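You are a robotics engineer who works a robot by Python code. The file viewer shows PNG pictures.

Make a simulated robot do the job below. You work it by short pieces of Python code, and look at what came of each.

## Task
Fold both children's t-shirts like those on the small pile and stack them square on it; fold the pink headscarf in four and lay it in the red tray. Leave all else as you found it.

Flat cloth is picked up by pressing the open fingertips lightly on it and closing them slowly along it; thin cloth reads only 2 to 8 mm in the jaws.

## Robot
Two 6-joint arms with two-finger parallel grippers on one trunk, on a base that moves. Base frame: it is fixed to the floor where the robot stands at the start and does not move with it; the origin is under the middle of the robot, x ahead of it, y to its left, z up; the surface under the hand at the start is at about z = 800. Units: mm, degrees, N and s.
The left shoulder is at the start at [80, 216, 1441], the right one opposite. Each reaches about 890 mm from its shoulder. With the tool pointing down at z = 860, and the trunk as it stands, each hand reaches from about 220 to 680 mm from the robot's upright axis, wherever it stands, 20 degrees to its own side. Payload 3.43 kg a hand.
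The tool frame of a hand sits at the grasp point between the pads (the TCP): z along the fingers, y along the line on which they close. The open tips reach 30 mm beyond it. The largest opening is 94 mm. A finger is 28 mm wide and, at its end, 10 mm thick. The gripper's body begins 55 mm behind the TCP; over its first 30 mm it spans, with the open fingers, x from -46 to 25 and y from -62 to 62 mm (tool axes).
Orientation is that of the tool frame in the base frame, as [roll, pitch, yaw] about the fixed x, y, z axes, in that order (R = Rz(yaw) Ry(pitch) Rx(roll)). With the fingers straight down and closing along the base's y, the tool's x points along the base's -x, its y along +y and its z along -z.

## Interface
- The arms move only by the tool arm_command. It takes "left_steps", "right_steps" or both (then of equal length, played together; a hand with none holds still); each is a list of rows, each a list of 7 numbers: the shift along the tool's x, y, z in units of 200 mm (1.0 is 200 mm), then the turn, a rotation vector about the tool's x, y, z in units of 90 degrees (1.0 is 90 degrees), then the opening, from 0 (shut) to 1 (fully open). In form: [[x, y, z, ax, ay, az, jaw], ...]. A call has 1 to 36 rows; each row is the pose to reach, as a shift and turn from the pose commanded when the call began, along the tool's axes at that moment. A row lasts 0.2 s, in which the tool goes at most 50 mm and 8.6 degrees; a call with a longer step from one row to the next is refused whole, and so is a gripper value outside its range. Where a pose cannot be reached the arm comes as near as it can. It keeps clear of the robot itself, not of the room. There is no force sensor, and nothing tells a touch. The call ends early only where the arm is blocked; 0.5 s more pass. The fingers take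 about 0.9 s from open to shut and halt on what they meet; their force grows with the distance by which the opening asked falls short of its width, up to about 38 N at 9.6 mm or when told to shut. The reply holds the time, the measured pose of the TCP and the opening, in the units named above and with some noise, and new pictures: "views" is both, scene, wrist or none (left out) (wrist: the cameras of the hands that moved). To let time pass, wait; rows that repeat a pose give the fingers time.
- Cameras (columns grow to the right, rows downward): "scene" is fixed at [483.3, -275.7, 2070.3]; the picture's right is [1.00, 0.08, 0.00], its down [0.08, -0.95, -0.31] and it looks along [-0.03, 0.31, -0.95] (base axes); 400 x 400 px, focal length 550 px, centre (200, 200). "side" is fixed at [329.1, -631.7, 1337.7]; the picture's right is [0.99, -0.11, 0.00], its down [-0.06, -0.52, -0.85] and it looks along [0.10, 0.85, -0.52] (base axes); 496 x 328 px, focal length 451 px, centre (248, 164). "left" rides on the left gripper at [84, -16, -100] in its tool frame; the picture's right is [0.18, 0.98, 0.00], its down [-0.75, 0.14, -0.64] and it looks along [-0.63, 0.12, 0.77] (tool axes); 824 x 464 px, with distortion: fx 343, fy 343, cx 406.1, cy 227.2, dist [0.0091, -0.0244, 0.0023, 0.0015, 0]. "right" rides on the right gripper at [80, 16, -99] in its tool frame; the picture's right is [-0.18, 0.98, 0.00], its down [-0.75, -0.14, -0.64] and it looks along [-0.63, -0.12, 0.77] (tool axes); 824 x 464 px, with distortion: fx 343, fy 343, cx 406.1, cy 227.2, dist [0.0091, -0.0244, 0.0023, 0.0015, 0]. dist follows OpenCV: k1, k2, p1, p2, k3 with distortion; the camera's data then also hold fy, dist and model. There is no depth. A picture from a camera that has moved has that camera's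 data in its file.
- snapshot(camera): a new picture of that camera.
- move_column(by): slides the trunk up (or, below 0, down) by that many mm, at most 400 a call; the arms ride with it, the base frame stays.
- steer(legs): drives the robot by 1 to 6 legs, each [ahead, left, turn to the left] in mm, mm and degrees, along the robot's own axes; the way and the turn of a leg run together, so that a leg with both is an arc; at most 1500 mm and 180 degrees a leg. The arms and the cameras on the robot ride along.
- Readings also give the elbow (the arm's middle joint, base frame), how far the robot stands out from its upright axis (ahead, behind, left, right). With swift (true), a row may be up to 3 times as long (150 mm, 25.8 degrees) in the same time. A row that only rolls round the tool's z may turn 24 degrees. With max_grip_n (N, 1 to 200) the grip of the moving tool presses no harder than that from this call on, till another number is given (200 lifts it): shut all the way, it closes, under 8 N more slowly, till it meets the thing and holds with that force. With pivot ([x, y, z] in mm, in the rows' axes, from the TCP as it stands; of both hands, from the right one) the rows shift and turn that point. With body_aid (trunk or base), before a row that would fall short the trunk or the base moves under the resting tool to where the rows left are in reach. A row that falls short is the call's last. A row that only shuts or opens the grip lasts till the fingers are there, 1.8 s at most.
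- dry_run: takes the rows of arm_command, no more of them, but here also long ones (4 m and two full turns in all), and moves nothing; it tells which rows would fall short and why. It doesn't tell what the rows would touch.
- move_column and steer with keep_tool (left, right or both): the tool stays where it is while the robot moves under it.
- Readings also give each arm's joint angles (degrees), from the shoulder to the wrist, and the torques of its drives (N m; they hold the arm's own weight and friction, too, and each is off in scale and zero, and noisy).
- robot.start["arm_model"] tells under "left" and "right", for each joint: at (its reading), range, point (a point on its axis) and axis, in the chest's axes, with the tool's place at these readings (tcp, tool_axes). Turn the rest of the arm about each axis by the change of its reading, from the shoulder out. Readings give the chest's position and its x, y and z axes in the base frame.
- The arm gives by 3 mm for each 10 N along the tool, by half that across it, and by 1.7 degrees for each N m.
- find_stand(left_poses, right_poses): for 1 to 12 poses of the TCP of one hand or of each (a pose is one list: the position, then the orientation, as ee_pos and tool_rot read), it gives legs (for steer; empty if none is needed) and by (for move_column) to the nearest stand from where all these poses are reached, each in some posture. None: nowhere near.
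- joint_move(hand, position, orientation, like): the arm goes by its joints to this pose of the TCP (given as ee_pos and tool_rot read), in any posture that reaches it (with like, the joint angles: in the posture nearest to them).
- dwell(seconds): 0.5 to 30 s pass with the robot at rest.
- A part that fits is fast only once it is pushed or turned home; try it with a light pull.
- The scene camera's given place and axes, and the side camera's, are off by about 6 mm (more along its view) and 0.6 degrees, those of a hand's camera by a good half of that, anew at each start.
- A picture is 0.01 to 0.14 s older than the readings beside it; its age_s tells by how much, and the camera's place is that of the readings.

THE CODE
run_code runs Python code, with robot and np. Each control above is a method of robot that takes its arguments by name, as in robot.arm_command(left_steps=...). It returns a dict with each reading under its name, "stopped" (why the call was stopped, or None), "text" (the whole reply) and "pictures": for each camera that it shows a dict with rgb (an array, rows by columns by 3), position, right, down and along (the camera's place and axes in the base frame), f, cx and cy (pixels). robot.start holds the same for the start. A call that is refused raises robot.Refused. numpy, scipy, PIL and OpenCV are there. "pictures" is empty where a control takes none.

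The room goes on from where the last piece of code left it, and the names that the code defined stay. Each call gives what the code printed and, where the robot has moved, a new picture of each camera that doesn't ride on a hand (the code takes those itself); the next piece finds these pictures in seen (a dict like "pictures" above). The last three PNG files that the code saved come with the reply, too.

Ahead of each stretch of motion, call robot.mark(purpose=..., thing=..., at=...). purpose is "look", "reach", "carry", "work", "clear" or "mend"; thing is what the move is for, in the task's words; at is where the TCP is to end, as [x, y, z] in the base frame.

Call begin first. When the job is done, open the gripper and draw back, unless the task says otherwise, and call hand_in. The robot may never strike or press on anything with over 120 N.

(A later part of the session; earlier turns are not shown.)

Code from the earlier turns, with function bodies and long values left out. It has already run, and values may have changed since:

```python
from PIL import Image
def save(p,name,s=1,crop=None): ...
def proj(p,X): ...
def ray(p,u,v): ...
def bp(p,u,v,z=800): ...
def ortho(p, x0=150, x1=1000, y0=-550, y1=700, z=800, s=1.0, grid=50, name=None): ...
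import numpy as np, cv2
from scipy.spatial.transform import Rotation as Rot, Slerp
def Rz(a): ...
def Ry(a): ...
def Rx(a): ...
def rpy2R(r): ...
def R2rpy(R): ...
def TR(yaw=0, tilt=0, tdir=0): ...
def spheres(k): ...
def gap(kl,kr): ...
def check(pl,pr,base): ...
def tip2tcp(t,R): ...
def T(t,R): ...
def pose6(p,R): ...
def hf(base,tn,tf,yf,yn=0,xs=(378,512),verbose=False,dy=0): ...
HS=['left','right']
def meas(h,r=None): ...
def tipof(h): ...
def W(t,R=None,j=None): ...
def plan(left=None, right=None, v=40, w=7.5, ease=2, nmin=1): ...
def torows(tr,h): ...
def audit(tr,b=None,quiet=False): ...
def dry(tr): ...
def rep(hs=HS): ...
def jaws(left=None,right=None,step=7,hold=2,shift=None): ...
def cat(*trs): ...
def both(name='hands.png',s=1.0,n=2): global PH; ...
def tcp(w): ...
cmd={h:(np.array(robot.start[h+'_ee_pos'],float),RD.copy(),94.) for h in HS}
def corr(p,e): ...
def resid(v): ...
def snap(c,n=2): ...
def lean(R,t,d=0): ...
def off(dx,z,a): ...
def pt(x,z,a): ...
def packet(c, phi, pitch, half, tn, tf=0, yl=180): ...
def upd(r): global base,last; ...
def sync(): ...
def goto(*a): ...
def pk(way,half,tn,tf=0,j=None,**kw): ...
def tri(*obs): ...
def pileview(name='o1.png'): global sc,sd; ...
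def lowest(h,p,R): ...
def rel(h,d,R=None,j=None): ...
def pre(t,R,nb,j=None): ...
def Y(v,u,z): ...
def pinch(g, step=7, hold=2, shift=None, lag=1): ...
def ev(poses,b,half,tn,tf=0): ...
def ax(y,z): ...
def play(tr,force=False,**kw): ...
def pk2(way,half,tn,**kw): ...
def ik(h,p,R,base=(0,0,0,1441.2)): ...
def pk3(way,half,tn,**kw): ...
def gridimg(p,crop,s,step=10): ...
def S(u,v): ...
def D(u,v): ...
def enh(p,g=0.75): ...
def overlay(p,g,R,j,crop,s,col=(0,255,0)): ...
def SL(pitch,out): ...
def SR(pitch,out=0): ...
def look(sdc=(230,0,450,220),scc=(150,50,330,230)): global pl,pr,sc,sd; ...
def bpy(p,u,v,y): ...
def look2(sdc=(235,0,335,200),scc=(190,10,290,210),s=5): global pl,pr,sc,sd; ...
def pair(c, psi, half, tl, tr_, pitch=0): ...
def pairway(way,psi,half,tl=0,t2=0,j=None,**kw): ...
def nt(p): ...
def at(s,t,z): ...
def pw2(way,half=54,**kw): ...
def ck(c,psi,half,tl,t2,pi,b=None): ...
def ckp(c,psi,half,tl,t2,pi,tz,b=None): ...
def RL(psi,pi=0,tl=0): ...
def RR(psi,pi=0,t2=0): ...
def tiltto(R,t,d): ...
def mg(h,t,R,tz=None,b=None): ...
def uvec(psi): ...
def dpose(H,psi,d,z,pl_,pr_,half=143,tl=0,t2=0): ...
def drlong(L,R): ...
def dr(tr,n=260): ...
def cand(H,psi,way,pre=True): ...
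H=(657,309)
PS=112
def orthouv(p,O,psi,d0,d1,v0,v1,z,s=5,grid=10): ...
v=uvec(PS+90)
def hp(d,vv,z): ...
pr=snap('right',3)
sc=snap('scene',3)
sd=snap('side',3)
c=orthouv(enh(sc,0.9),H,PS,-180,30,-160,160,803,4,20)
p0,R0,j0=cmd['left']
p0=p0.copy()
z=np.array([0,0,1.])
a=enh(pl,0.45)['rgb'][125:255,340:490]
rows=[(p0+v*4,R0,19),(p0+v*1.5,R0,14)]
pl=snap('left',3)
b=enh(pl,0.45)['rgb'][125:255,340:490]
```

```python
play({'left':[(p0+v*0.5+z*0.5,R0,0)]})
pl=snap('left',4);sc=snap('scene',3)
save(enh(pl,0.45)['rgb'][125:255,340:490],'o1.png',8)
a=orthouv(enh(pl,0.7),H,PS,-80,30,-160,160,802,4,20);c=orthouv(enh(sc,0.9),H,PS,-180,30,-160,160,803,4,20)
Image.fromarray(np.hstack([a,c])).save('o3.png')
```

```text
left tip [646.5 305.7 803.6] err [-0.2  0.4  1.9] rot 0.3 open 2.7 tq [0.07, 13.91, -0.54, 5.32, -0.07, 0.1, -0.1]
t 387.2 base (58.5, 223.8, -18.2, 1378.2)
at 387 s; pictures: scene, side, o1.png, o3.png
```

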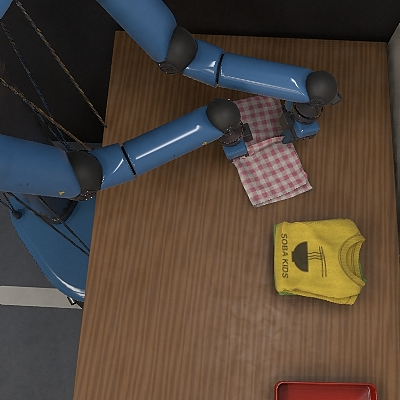

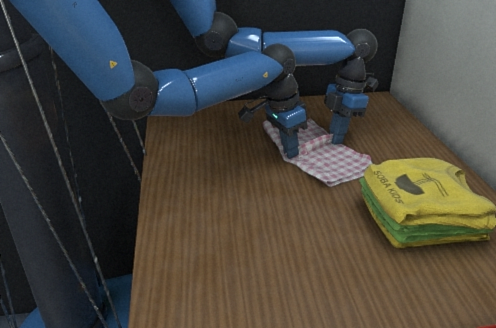

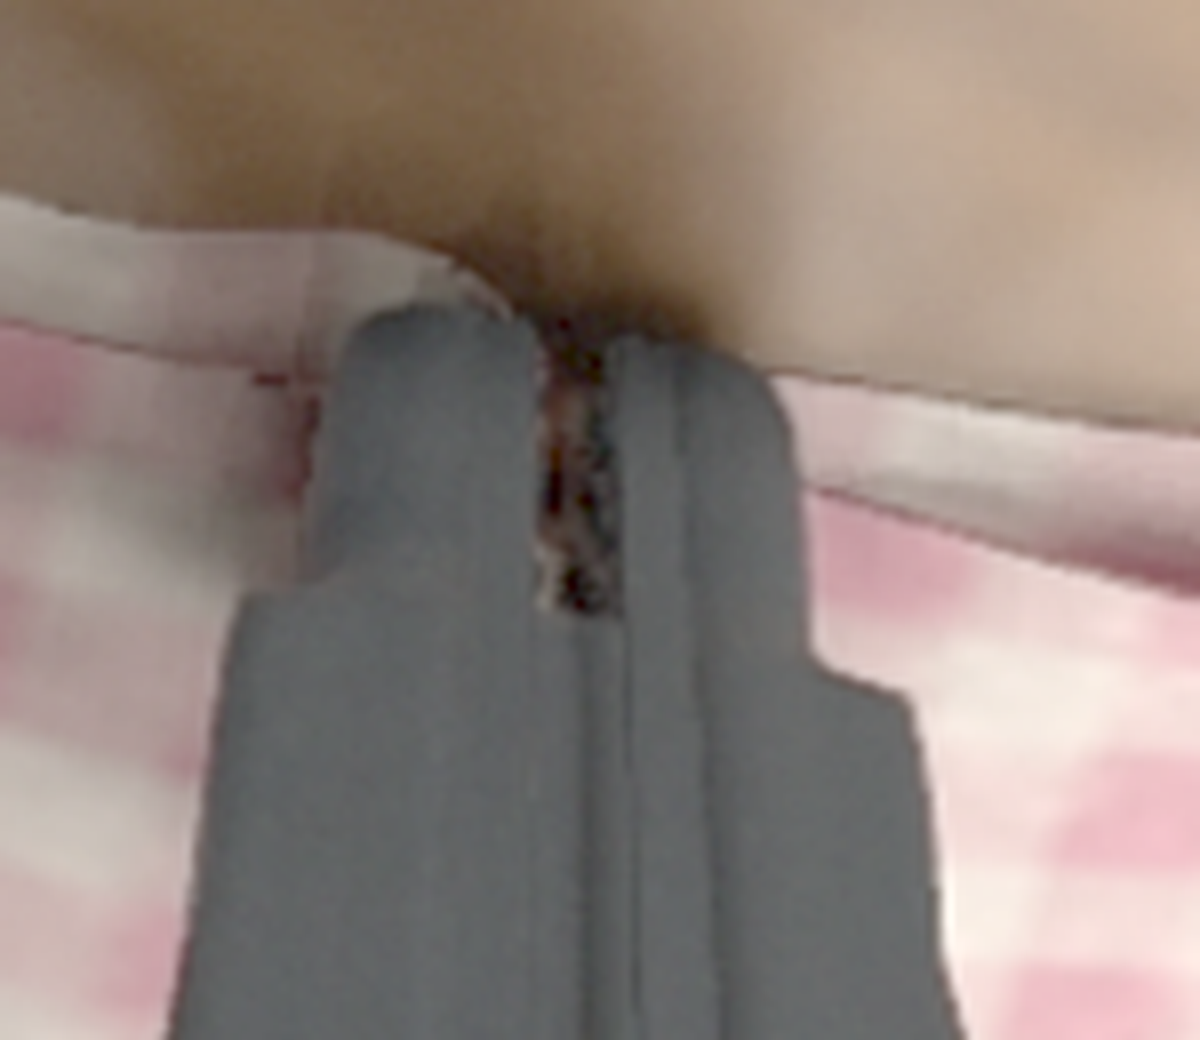

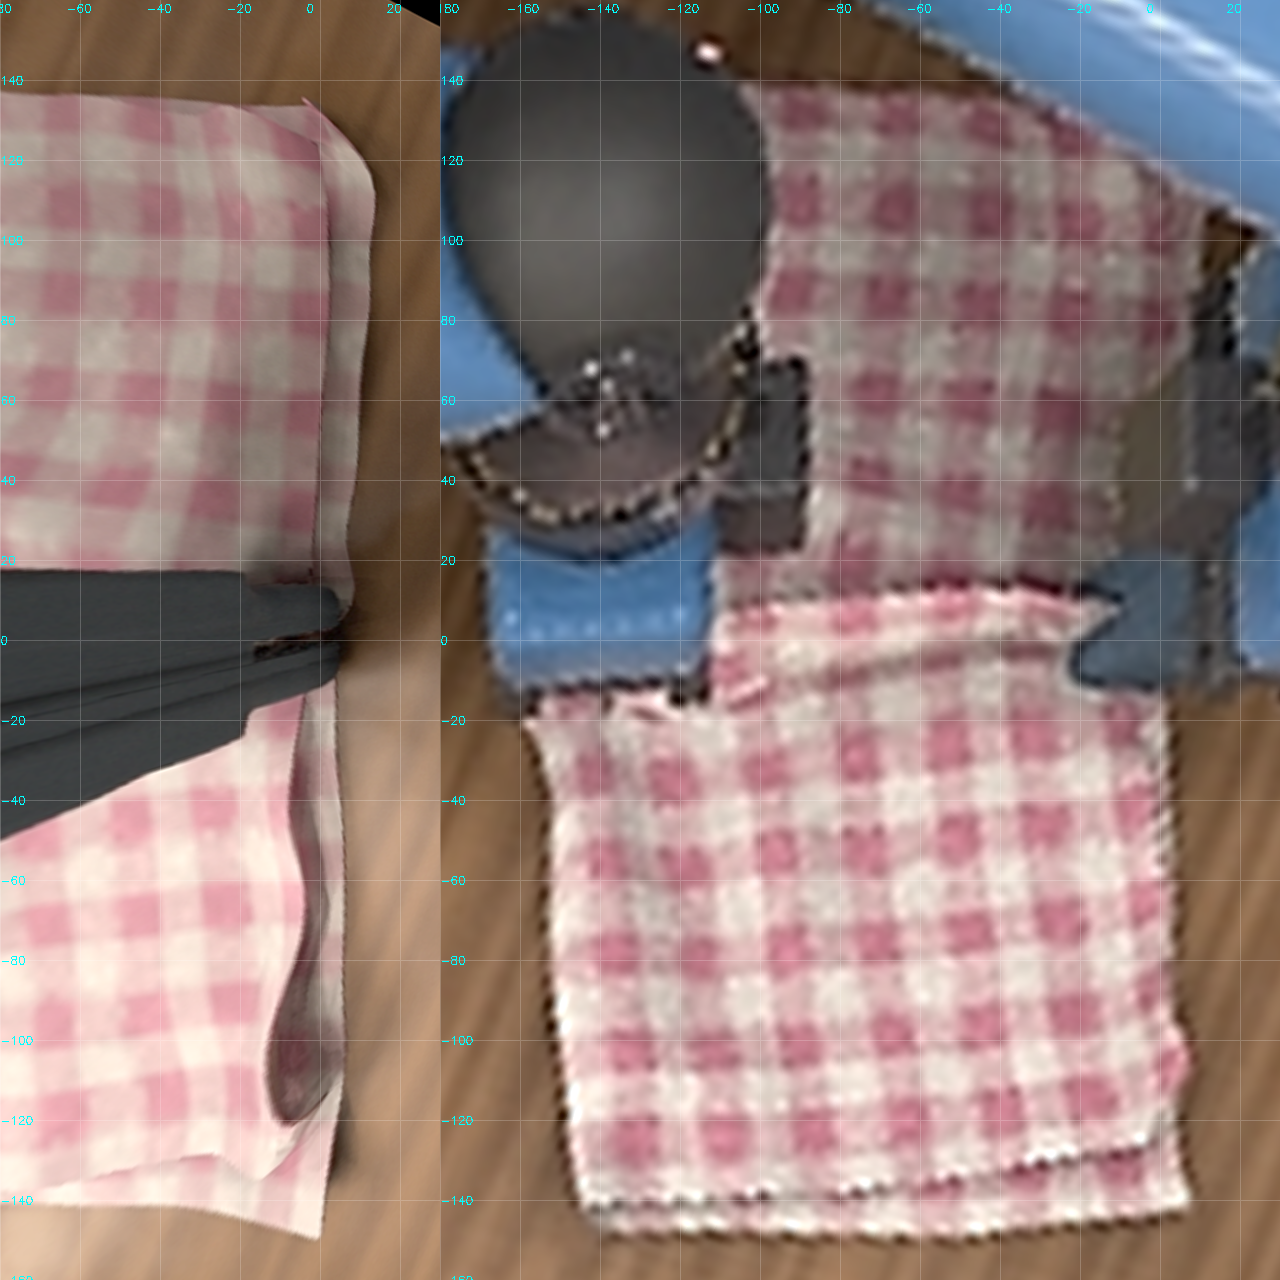

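```python
print(tipof('left'),tipof('right'),base,[cmd[h][2] for h in HS])
robot.mark(purpose='work',thing='pink headscarf',at=[588,282,880])
tr=plan(left=[rel('left',[0,0,48])],right=[rel('right',[0,0,48])],v=16);audit(tr);play(tr)
look2((240,80,400,210),(190,70,340,220),5.5)
```

```text
[646.52095592 305.30545874 801.8       ] [529.14134646 257.34175077 803.        ] (58.5, 223.8, -18.2, 1378.2) [0, 0]
rows 6 margins L,R,gap [ 6. 10. 21.] at [5 0 5]
left tip [646.4 305.9 849.2] err [-0.2  0.6 -0.5] rot 0.2 open 2.7 tq [-0.08, 16.01, -0.59, 6.41, 0.12, -0.08, -0.07]
right tip [528.9 257.  850.8] err [-0.3 -0.2 -0.1] rot 0.2 open 1.8 tq [0.27, 11.63, 0.1, 6.14, -0.02, 0.28, -0.13]
t 388.8 base (59.6, 224.1, -18.2, 1378.1)
at 389 s; pictures: scene, side, o1.png, o2.png
```

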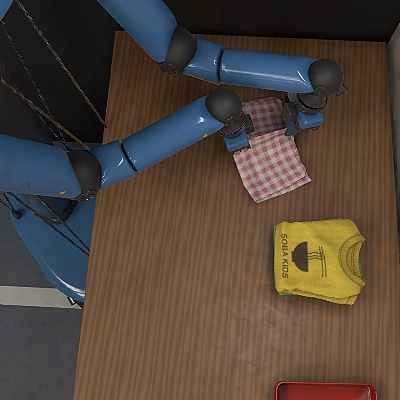

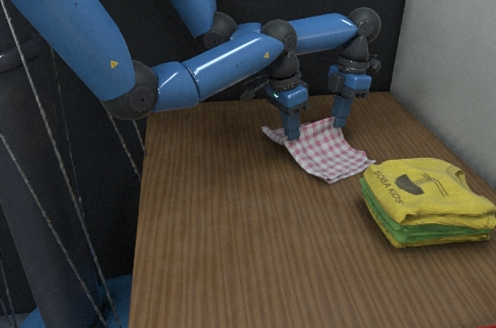

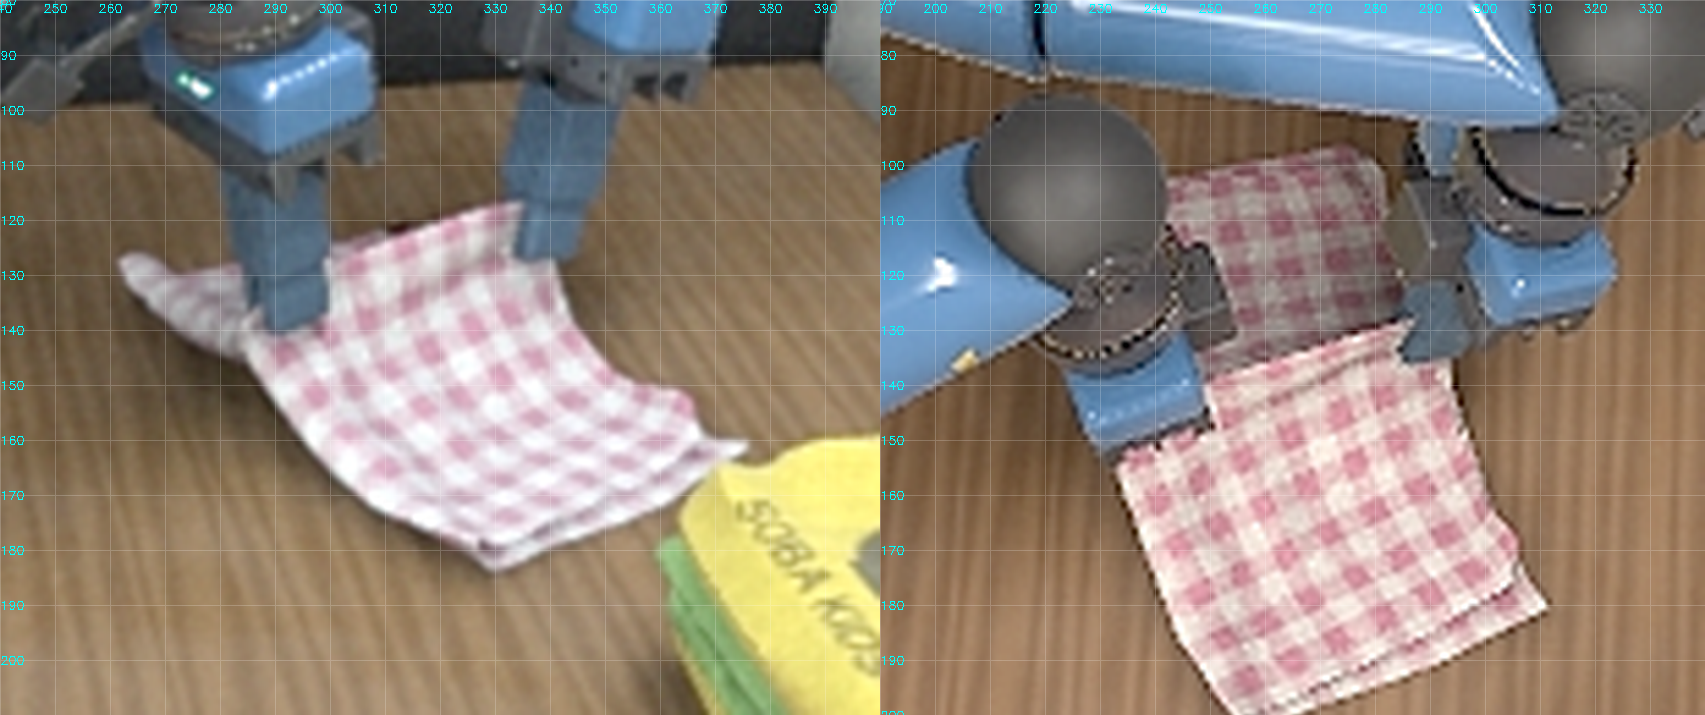

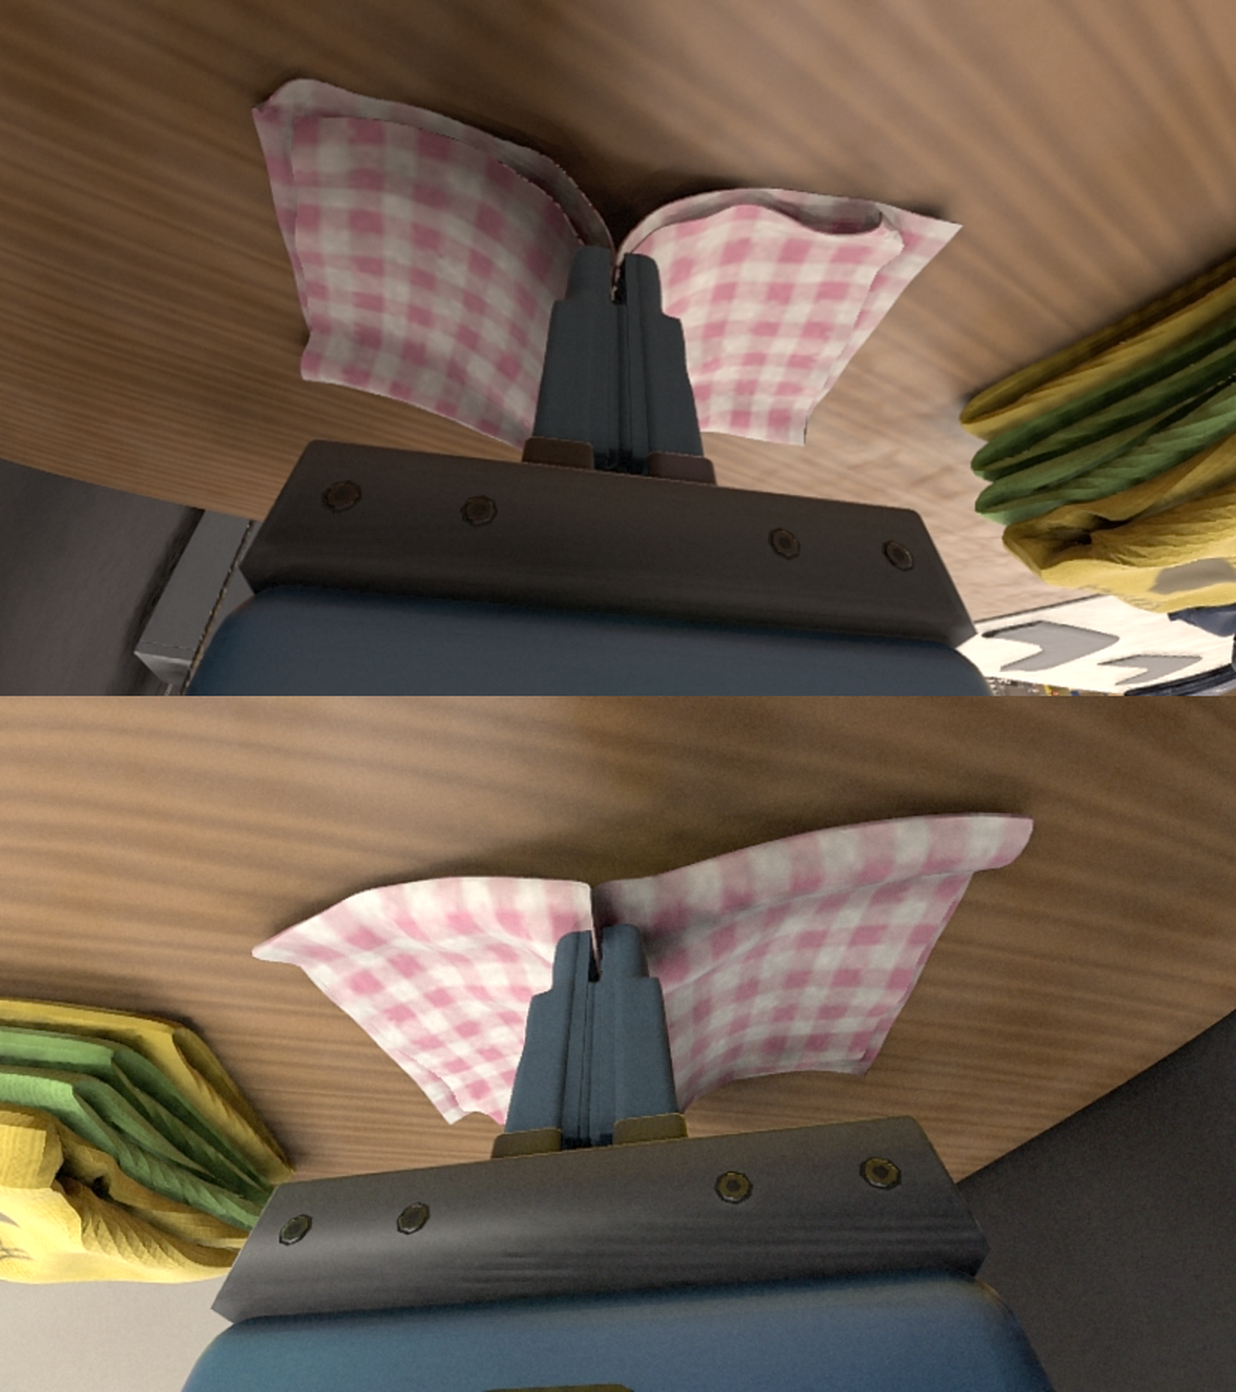

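```python
HF=63.6
def ck2(c,psi,pi,b,tl=10,t2=12):
    return np.round(ck(c,psi,HF,tl,t2,pi,b)).astype(int).tolist()
for b in ((60,-30,-21,1378),(70,-60,-21,1378),(70,-70,-23,1330),(60,-30,-21,1300),(70,-60,-21,1300),(70,-60,-25,1300),(70,-60,-17,1300),(70,-60,-21,1270)):
    print(b,[ck2(c,91,pi,b) for c,pi in (([840,-385,1000],52),([828,-385,950],50),([765,-385,885],46),([702,-385,828],40))])
```

```text
(60, -30, -21, 1378) [[9, -8, 66], [2, -13, 66], [6, -3, 66], [8, 4, 66]]
(70, -60, -21, 1378) [[21, 2, 66], [15, -4, 66], [19, 6, 66], [20, 13, 66]]
(70, -70, -23, 1330) [[37, 7, 66], [31, 3, 66], [36, 16, 66], [32, 24, 66]]
(60, -30, -21, 1300) [[20, 4, 66], [17, 1, 66], [24, 14, 66], [28, 24, 66]]
(70, -60, -21, 1300) [[34, 13, 66], [30, 10, 66], [33, 24, 66], [30, 34, 66]]
(70, -60, -25, 1300) [[42, 6, 66], [37, 3, 66], [37, 17, 66], [34, 27, 66]]
(70, -60, -17, 1300) [[26, 21, 66], [22, 18, 66], [30, 31, 66], [26, 40, 66]]
(70, -60, -21, 1270) [[37, 17, 66], [34, 15, 66], [33, 30, 66], [30, 41, 66]]
at 389 s; pictures: none, as the robot has not moved
```

```python
way=[([588,278,895],25,4,10,12),([586,262,950],38,18,10,12),([580,225,1005],60,34,10,12),([572,170,1050],80,46,10,12),([565,125,1080],91,53,10,12)]
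tr=pw2(way,half=HF,v=28);audit(tr);print(dr(tr,600))
for b in ((60,-35,-18.2,1298),):
    print([ck2(c,91,pi,b) for c,pi in (([840,-385,1000],54),([828,-385,950],52),([765,-385,885],46),([702,-385,828],40))])
```

```text
rows 16 margins L,R,gap [-2.  7. 16.] at [3 5 1]
left hand would fall short: row 3, 4, 5 (row 3: joint 5 at its end (1 is at the shoulder); short by 10.0 mm and 1.0 degrees; the last pose is in reach with the trunk moved by -50.0 mm; with body_aid the robot looks for a place from which the rows are in reach)
[[18, 11, 66], [14, 8, 66], [21, 20, 66], [26, 30, 66]]
at 389 s; pictures: scene, side
```

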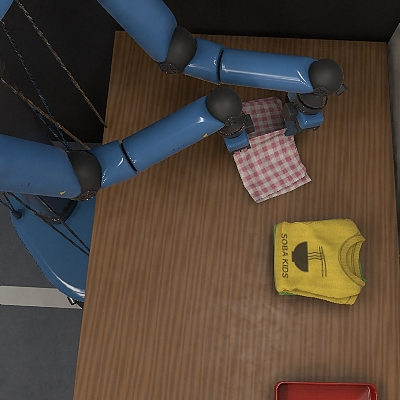

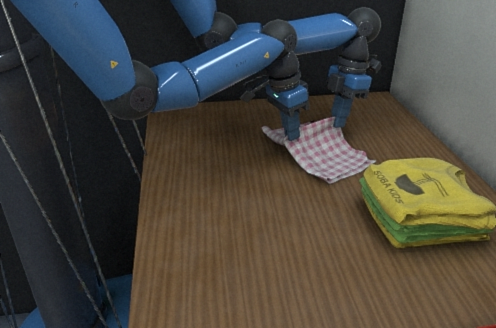

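```python
way=[([588,278,890],25,9,5,12),([586,262,950],38,23,4,12),([580,225,1005],60,37,6,12),([572,170,1050],80,47,9,12),([565,125,1080],91,53,10,12)]
tr=pw2(way,half=HF,v=28);audit(tr);print(dr(tr,600))
```

```text
rows 15 margins L,R,gap [ 4.  5. 13.] at [12  4  1]
every row is in reach
at 389 s; pictures: scene, side
```

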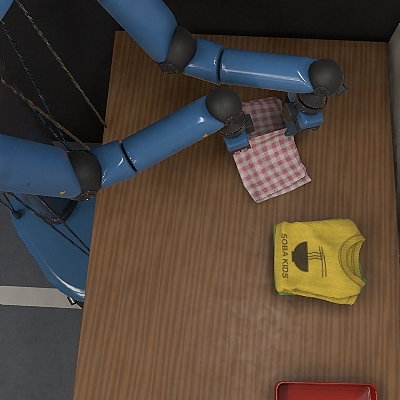

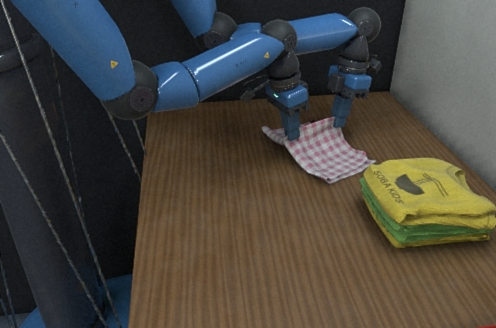

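```python
robot.mark(purpose='work',thing='pink headscarf',at=[541,125,1100])
play(tr)
sd=snap('side',3);sc=snap('scene',3);pl=snap('left',3);pr=snap('right',3)
a=gridimg(enh(sd),(260,20,410,190),5,10);b=gridimg(enh(sc),(210,70,330,240),5,10)
Image.fromarray(np.hstack([a,b])).save('o1.png')
save(np.vstack([enh(pl,0.65)['rgb'],enh(pr)['rgb']]),'o2.png',1.5)
```

```text
left tip [ 562.   189.  1081.7] err [0.  0.4 0.3] rot 0.2 open 2.7 tq [0.4, 6.36, -0.64, 6.08, -0.3, 1.04, -0.09]
right tip [ 563.3   61.  1081.8] err [-0.5 -0.3  0.1] rot 0.2 open 1.8 tq [-0.86, 7.3, -0.04, 5.3, -0.08, 1.3, -0.07]
t 392.4 base (59.6, 223.9, -18.2, 1378.2)
at 393 s; pictures: scene, side, o1.png, o2.png
```

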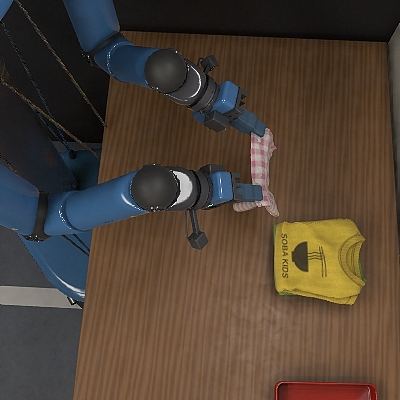

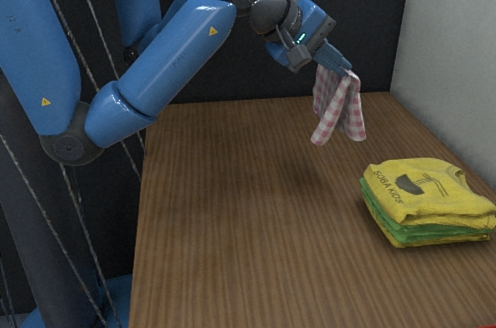

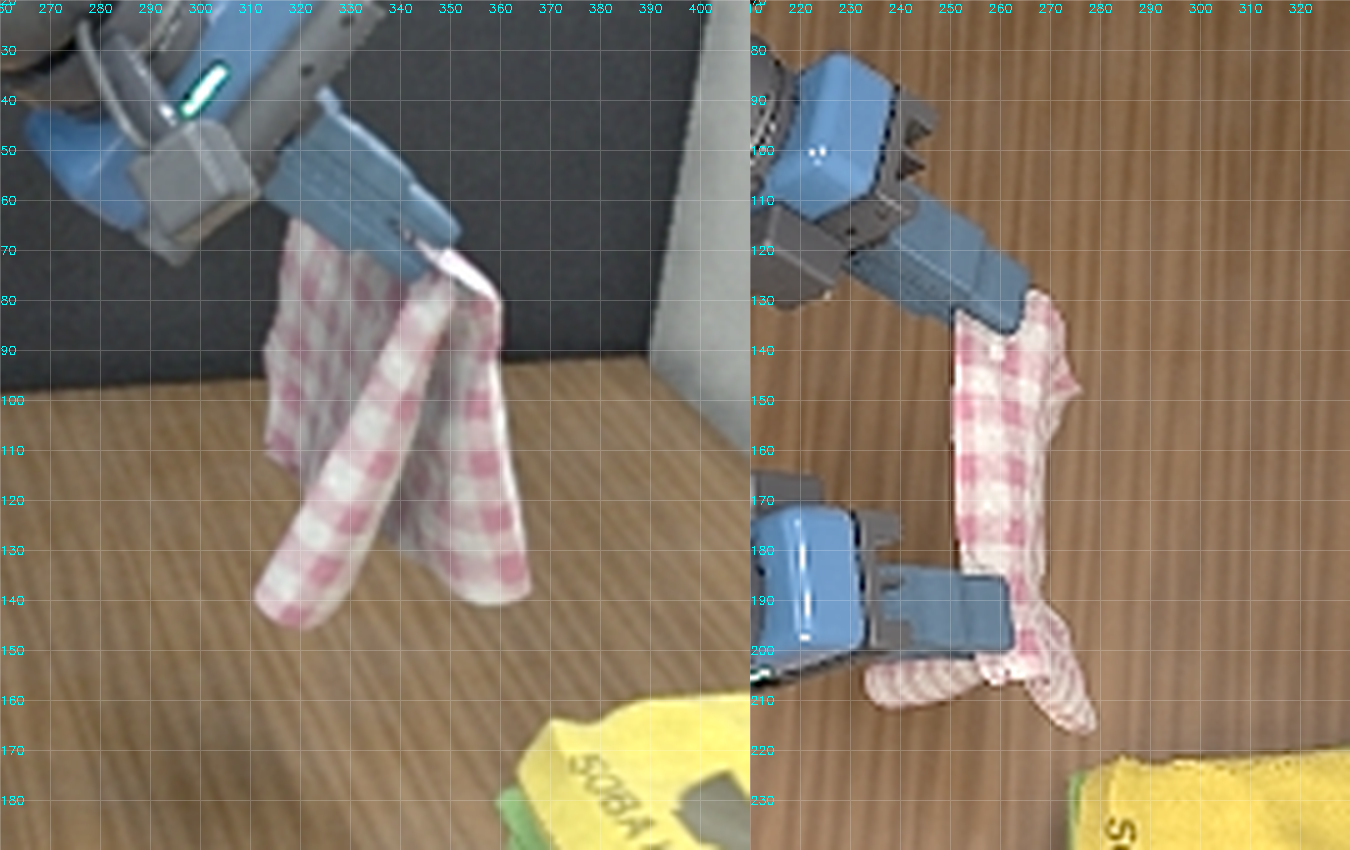

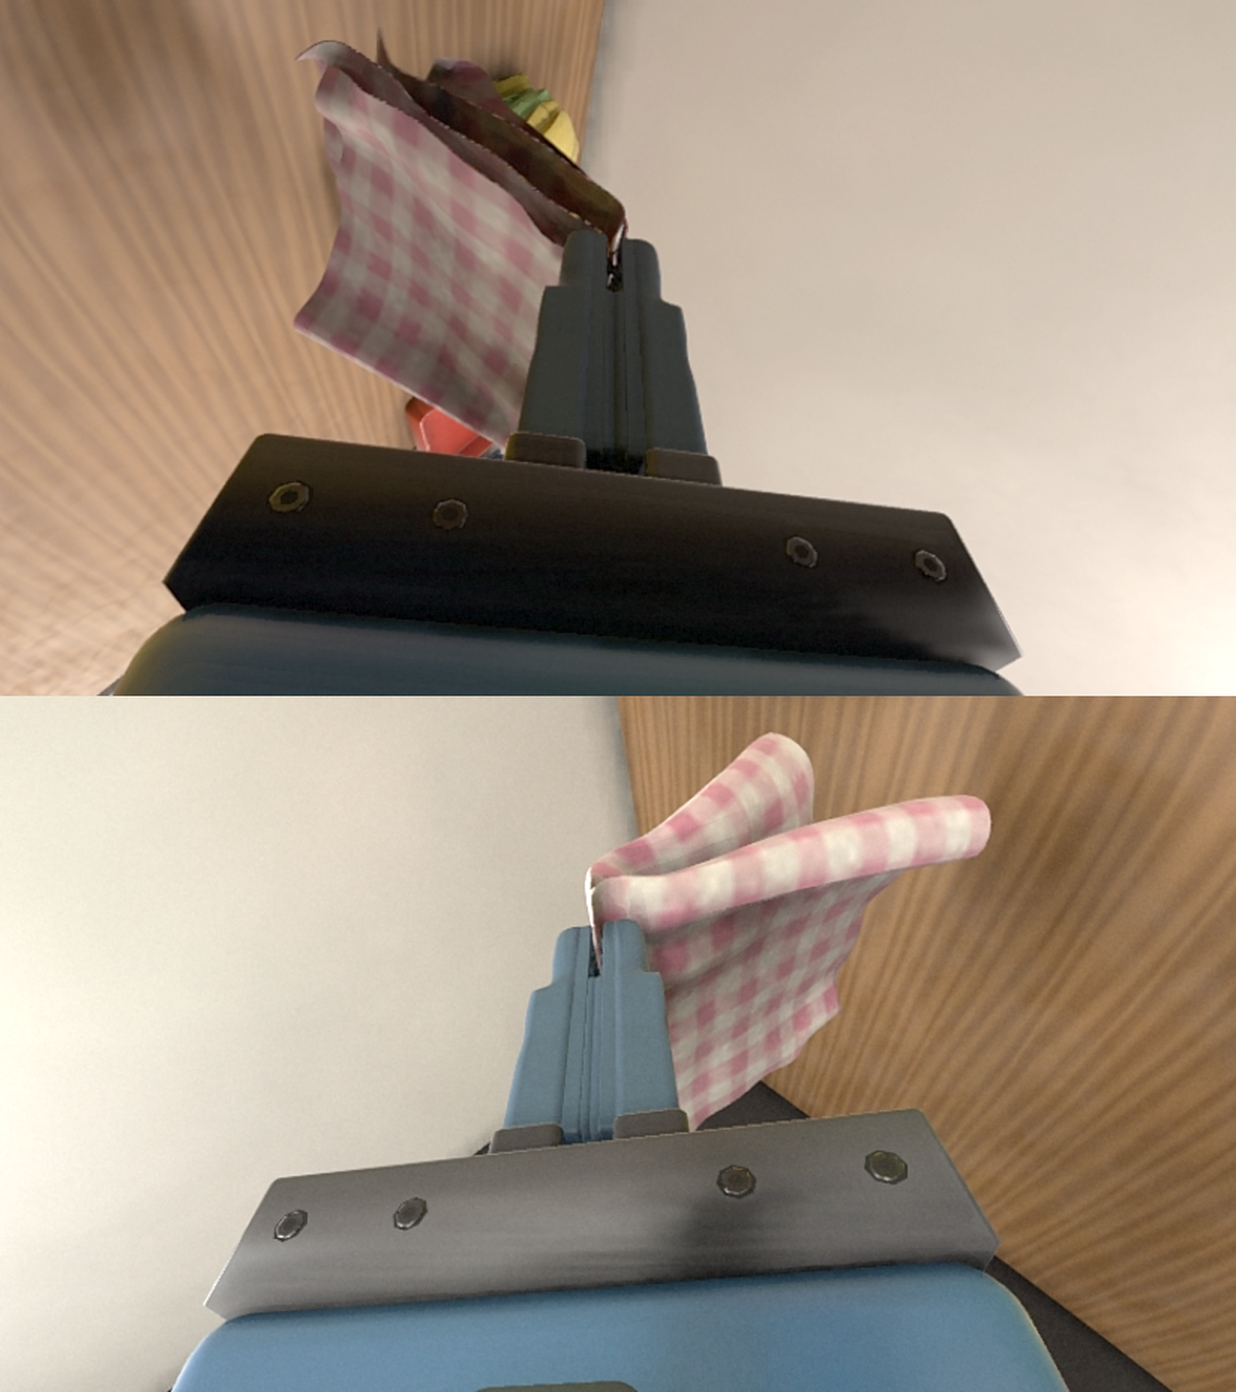

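```python
print(tri((sd,319,145),(sc,235,208)),tri((sd,361,140),(sc,278,215)))
robot.mark(purpose='carry',thing='pink headscarf',at=[541,-134,1100])
goto(60,-35,-18.2)
sd=snap('side',3);sc=snap('scene',3);pl=snap('left',3);pr=snap('right',3)
save(np.vstack([enh(pl,0.65)['rgb'],enh(pr)['rgb']]),'o2.png',1.5)
```

```text
(array([532.7,  73.3, 929.6]), [2.9, 2.5]) (array([617.5,  66.1, 937.3]), [1.6, 1.3])
stopped None
left tip [ 562.5  -71.7 1081.5] err [0.1 1.1 0.1] rot 0.3 open 2.7 tq [-0.33, 6.93, -0.53, 5.82, -0.52, 0.85, -0.05]
right tip [ 563.8 -199.8 1081.2] err [-0.2  0.3 -0.5] rot 0.2 open 1.8 tq [0.24, 6.91, 0.33, 5.57, 0.03, 1.3, -0.14]
t 395.3 base (60.1, -36.7, -18.3, 1378.1)
at 396 s; pictures: scene, side, o2.png
```

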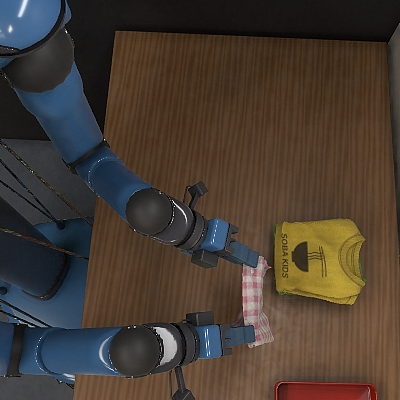

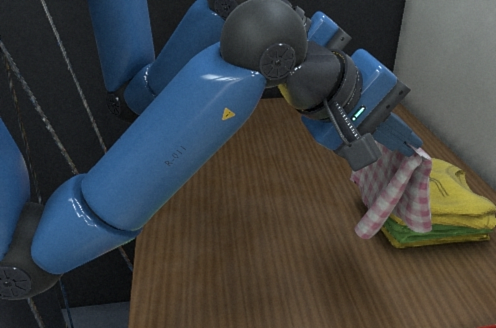

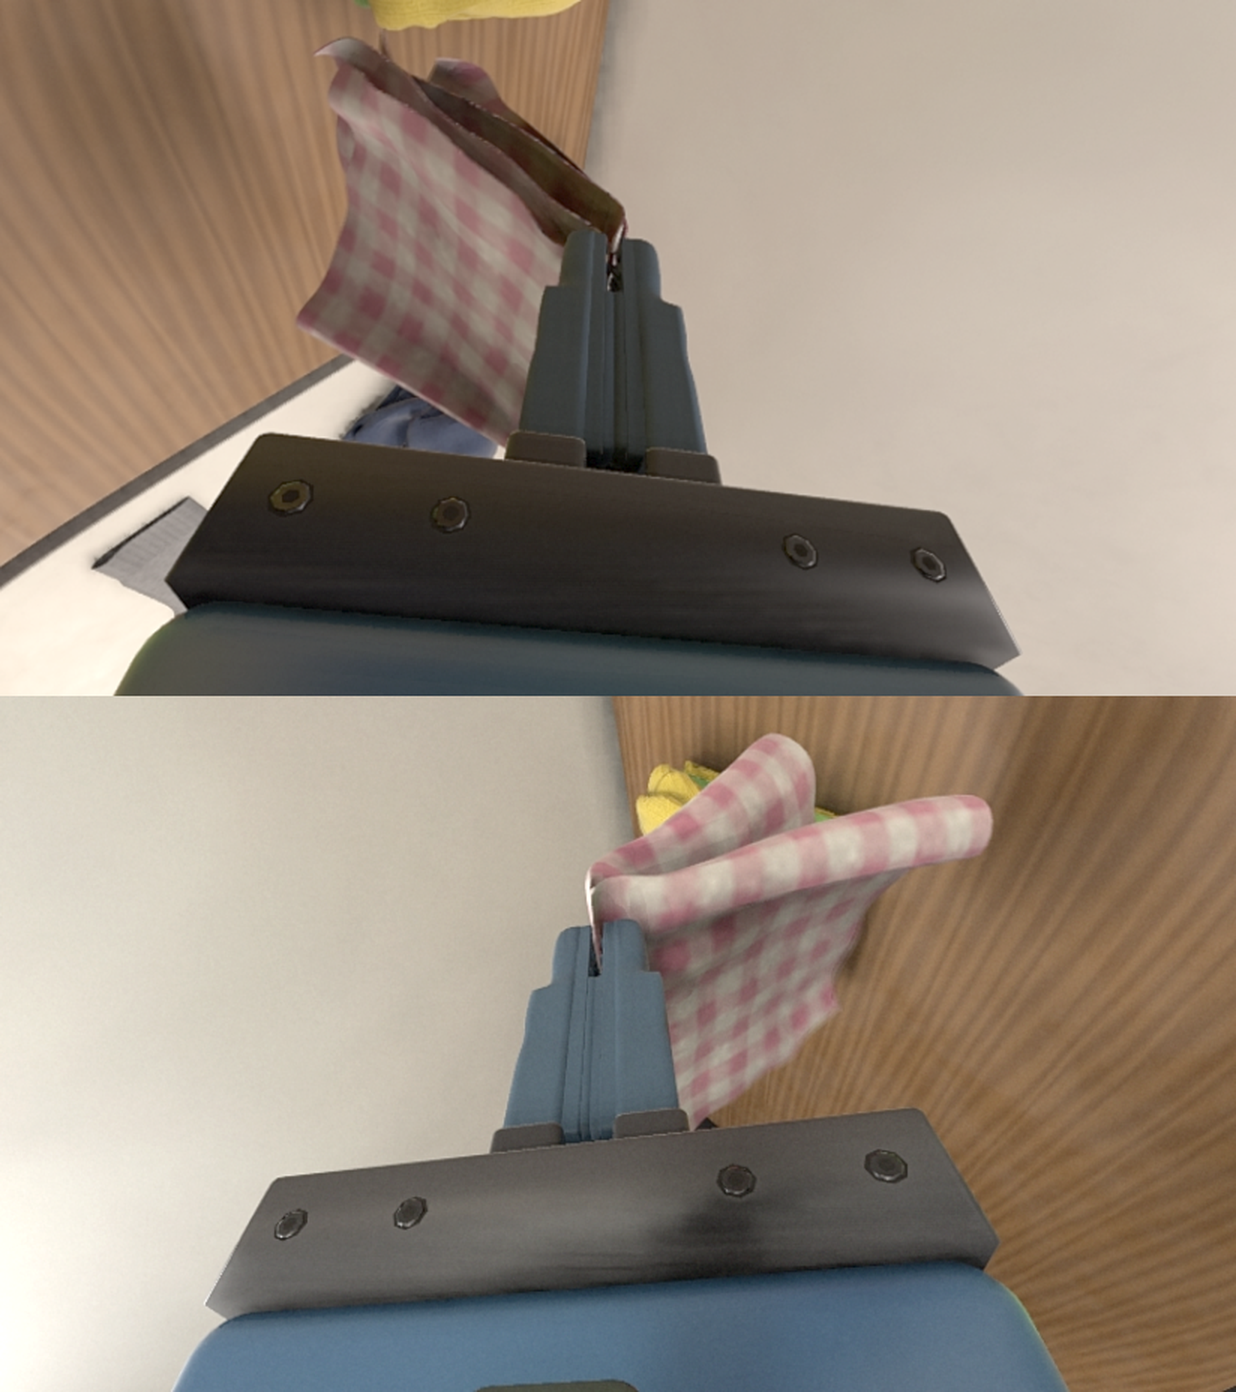

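```python
def pw3(way,half=HF,**kw):
    L=[];R=[]
    for c,ps,pi,roll in way:
        l,r_=pair(c,ps,half,10,12,pi)
        ax_=uvec(ps);Q=Rot.from_rotvec(ax_*np.radians(roll)).as_matrix();c=np.array(c,float)
        L.append(W(c+Q@(l[0]-c),Q@l[1]));R.append(W(c+Q@(r_[0]-c),Q@r_[1]))
    return plan(left=L,right=R,**kw)
robot.mark(purpose='carry',thing='pink headscarf',at=[776,-385,1095])
tr=pw3([([650,-290,1080],91,53,3),([800,-385,1078],91,56,6)],v=40);audit(tr);print(dr(tr,500))
print(lowest('right',*tr['right'][-1][:2]),tr['left'][-1][0],tr['right'][-1][0])
```

```text
rows 11 margins L,R,gap [ 7. 17. 66.] at [0 0 7]
every row is in reach
(array([ 798., -461., 1060.]), array([ 703., -491., 1059.]), array([ 709., -581., 1075.])) [ 774.34627845 -318.73203318 1101.62296742] [ 776.91815965 -456.58373865 1087.01931366]
at 396 s; pictures: scene, side
```

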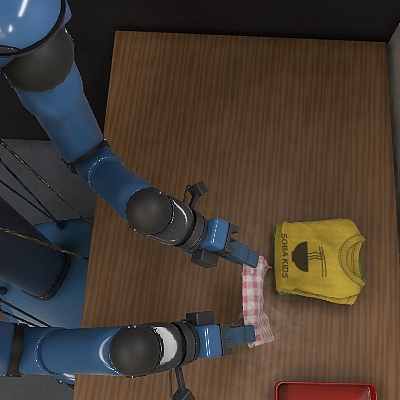

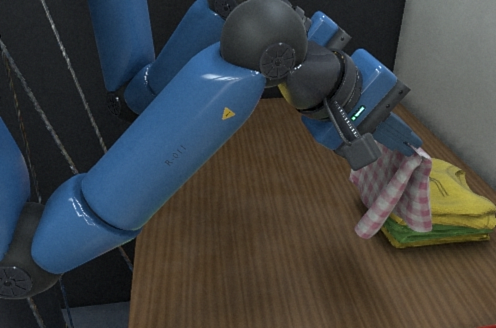

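```python
plA=snap('left',2);prA=snap('right',2)
play(tr)
sd=snap('side',3);sc=snap('scene',3);pl=snap('left',3);pr=snap('right',3)
save(np.vstack([enh(pl,0.7)['rgb'],enh(pr,0.9)['rgb']]),'o2.png',1.5)
a=ortho(enh(pl,0.7),520,940,-680,-220,838,2,20);b=ortho(enh(pr,0.9),520,940,-680,-220,838,2,20)
Image.fromarray(np.hstack([a,b])).save('o3.png')
```

```text
left tip [ 799.8 -319.  1084.1] err [ 1.   2.7 -0.5] rot 0.3 open 2.7 tq [-0.01, 21.69, -0.68, 7.53, -0.68, 0.89, -0.03]
right tip [ 801.2 -446.  1071.2] err [ 0.2  2.3 -0. ] rot 0.4 open 1.8 tq [-0.82, 16.09, 0.16, 6.92, 0.32, 1.04, -0.03]
t 399.5 base (60.4, -34.2, -18.3, 1378.1)
at 400 s; pictures: scene, side, o2.png, o3.png
```

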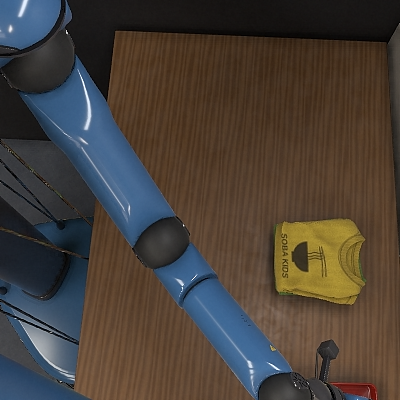

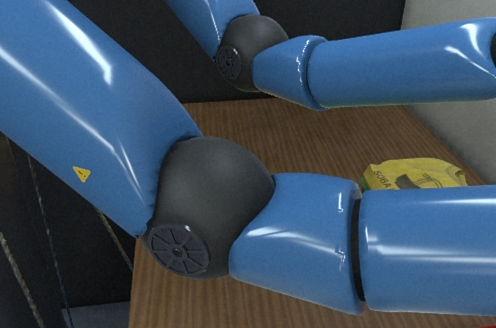

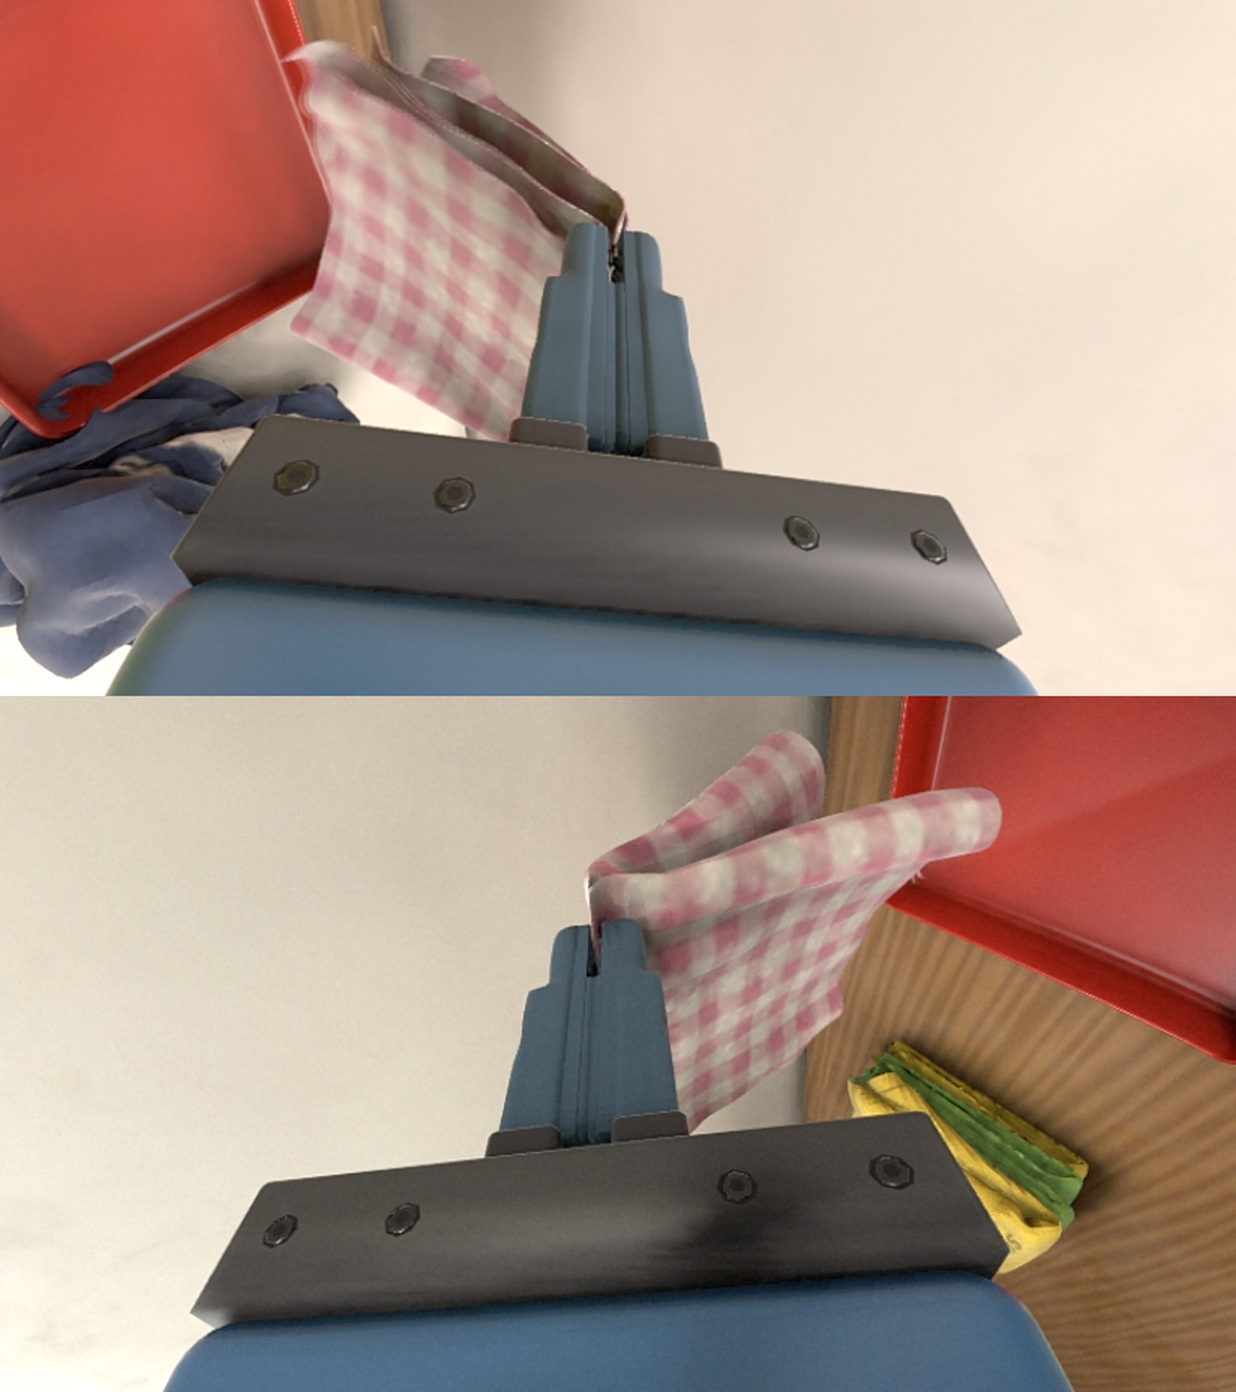

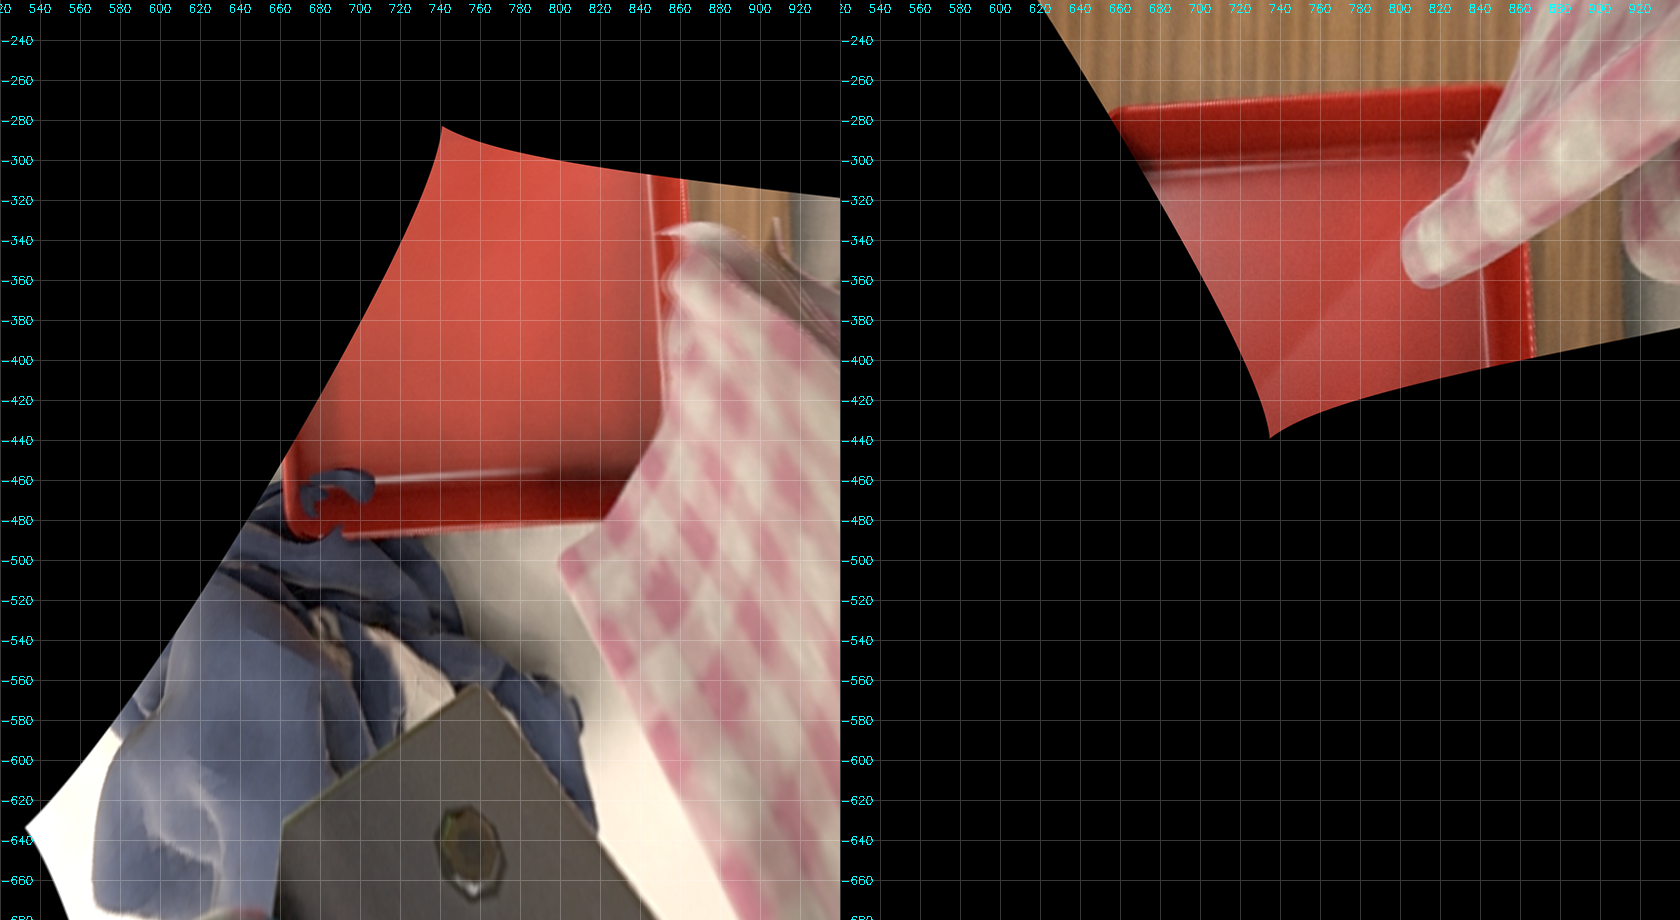

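```python
plB,prB=pl,pr
r=robot.move_column(by=-75);upd(r);sync();print(r['stopped'],base,tipof('left'),tipof('right'))
pl=snap('left',3);pr=snap('right',3);sc=snap('scene',3)
save(np.vstack([enh(pl,0.7)['rgb'],enh(pr,0.9)['rgb']]),'o2.png',1.5)
Image.fromarray(np.hstack([gridimg(enh(plB,0.6),(0,200,260,464),3.3,20),gridimg(enh(pl,0.6),(0,200,260,464),3.3,20)])).save('o1.png')
a=ortho(enh(plB,0.7),620,900,-520,-240,804,3,20);b=ortho(enh(prB,0.9),620,900,-520,-240,804,3,20)
Image.fromarray(np.hstack([a,b])).save('o3.png')
```

```text
None (60.4, -34.3, -18.3, 1303.2) [ 799.84982905 -319.2260078  1009.72504284] [ 801.38573285 -446.25822037  996.73267607]
at 403 s; pictures: scene, side, o2.png, o1.png, o3.png
```

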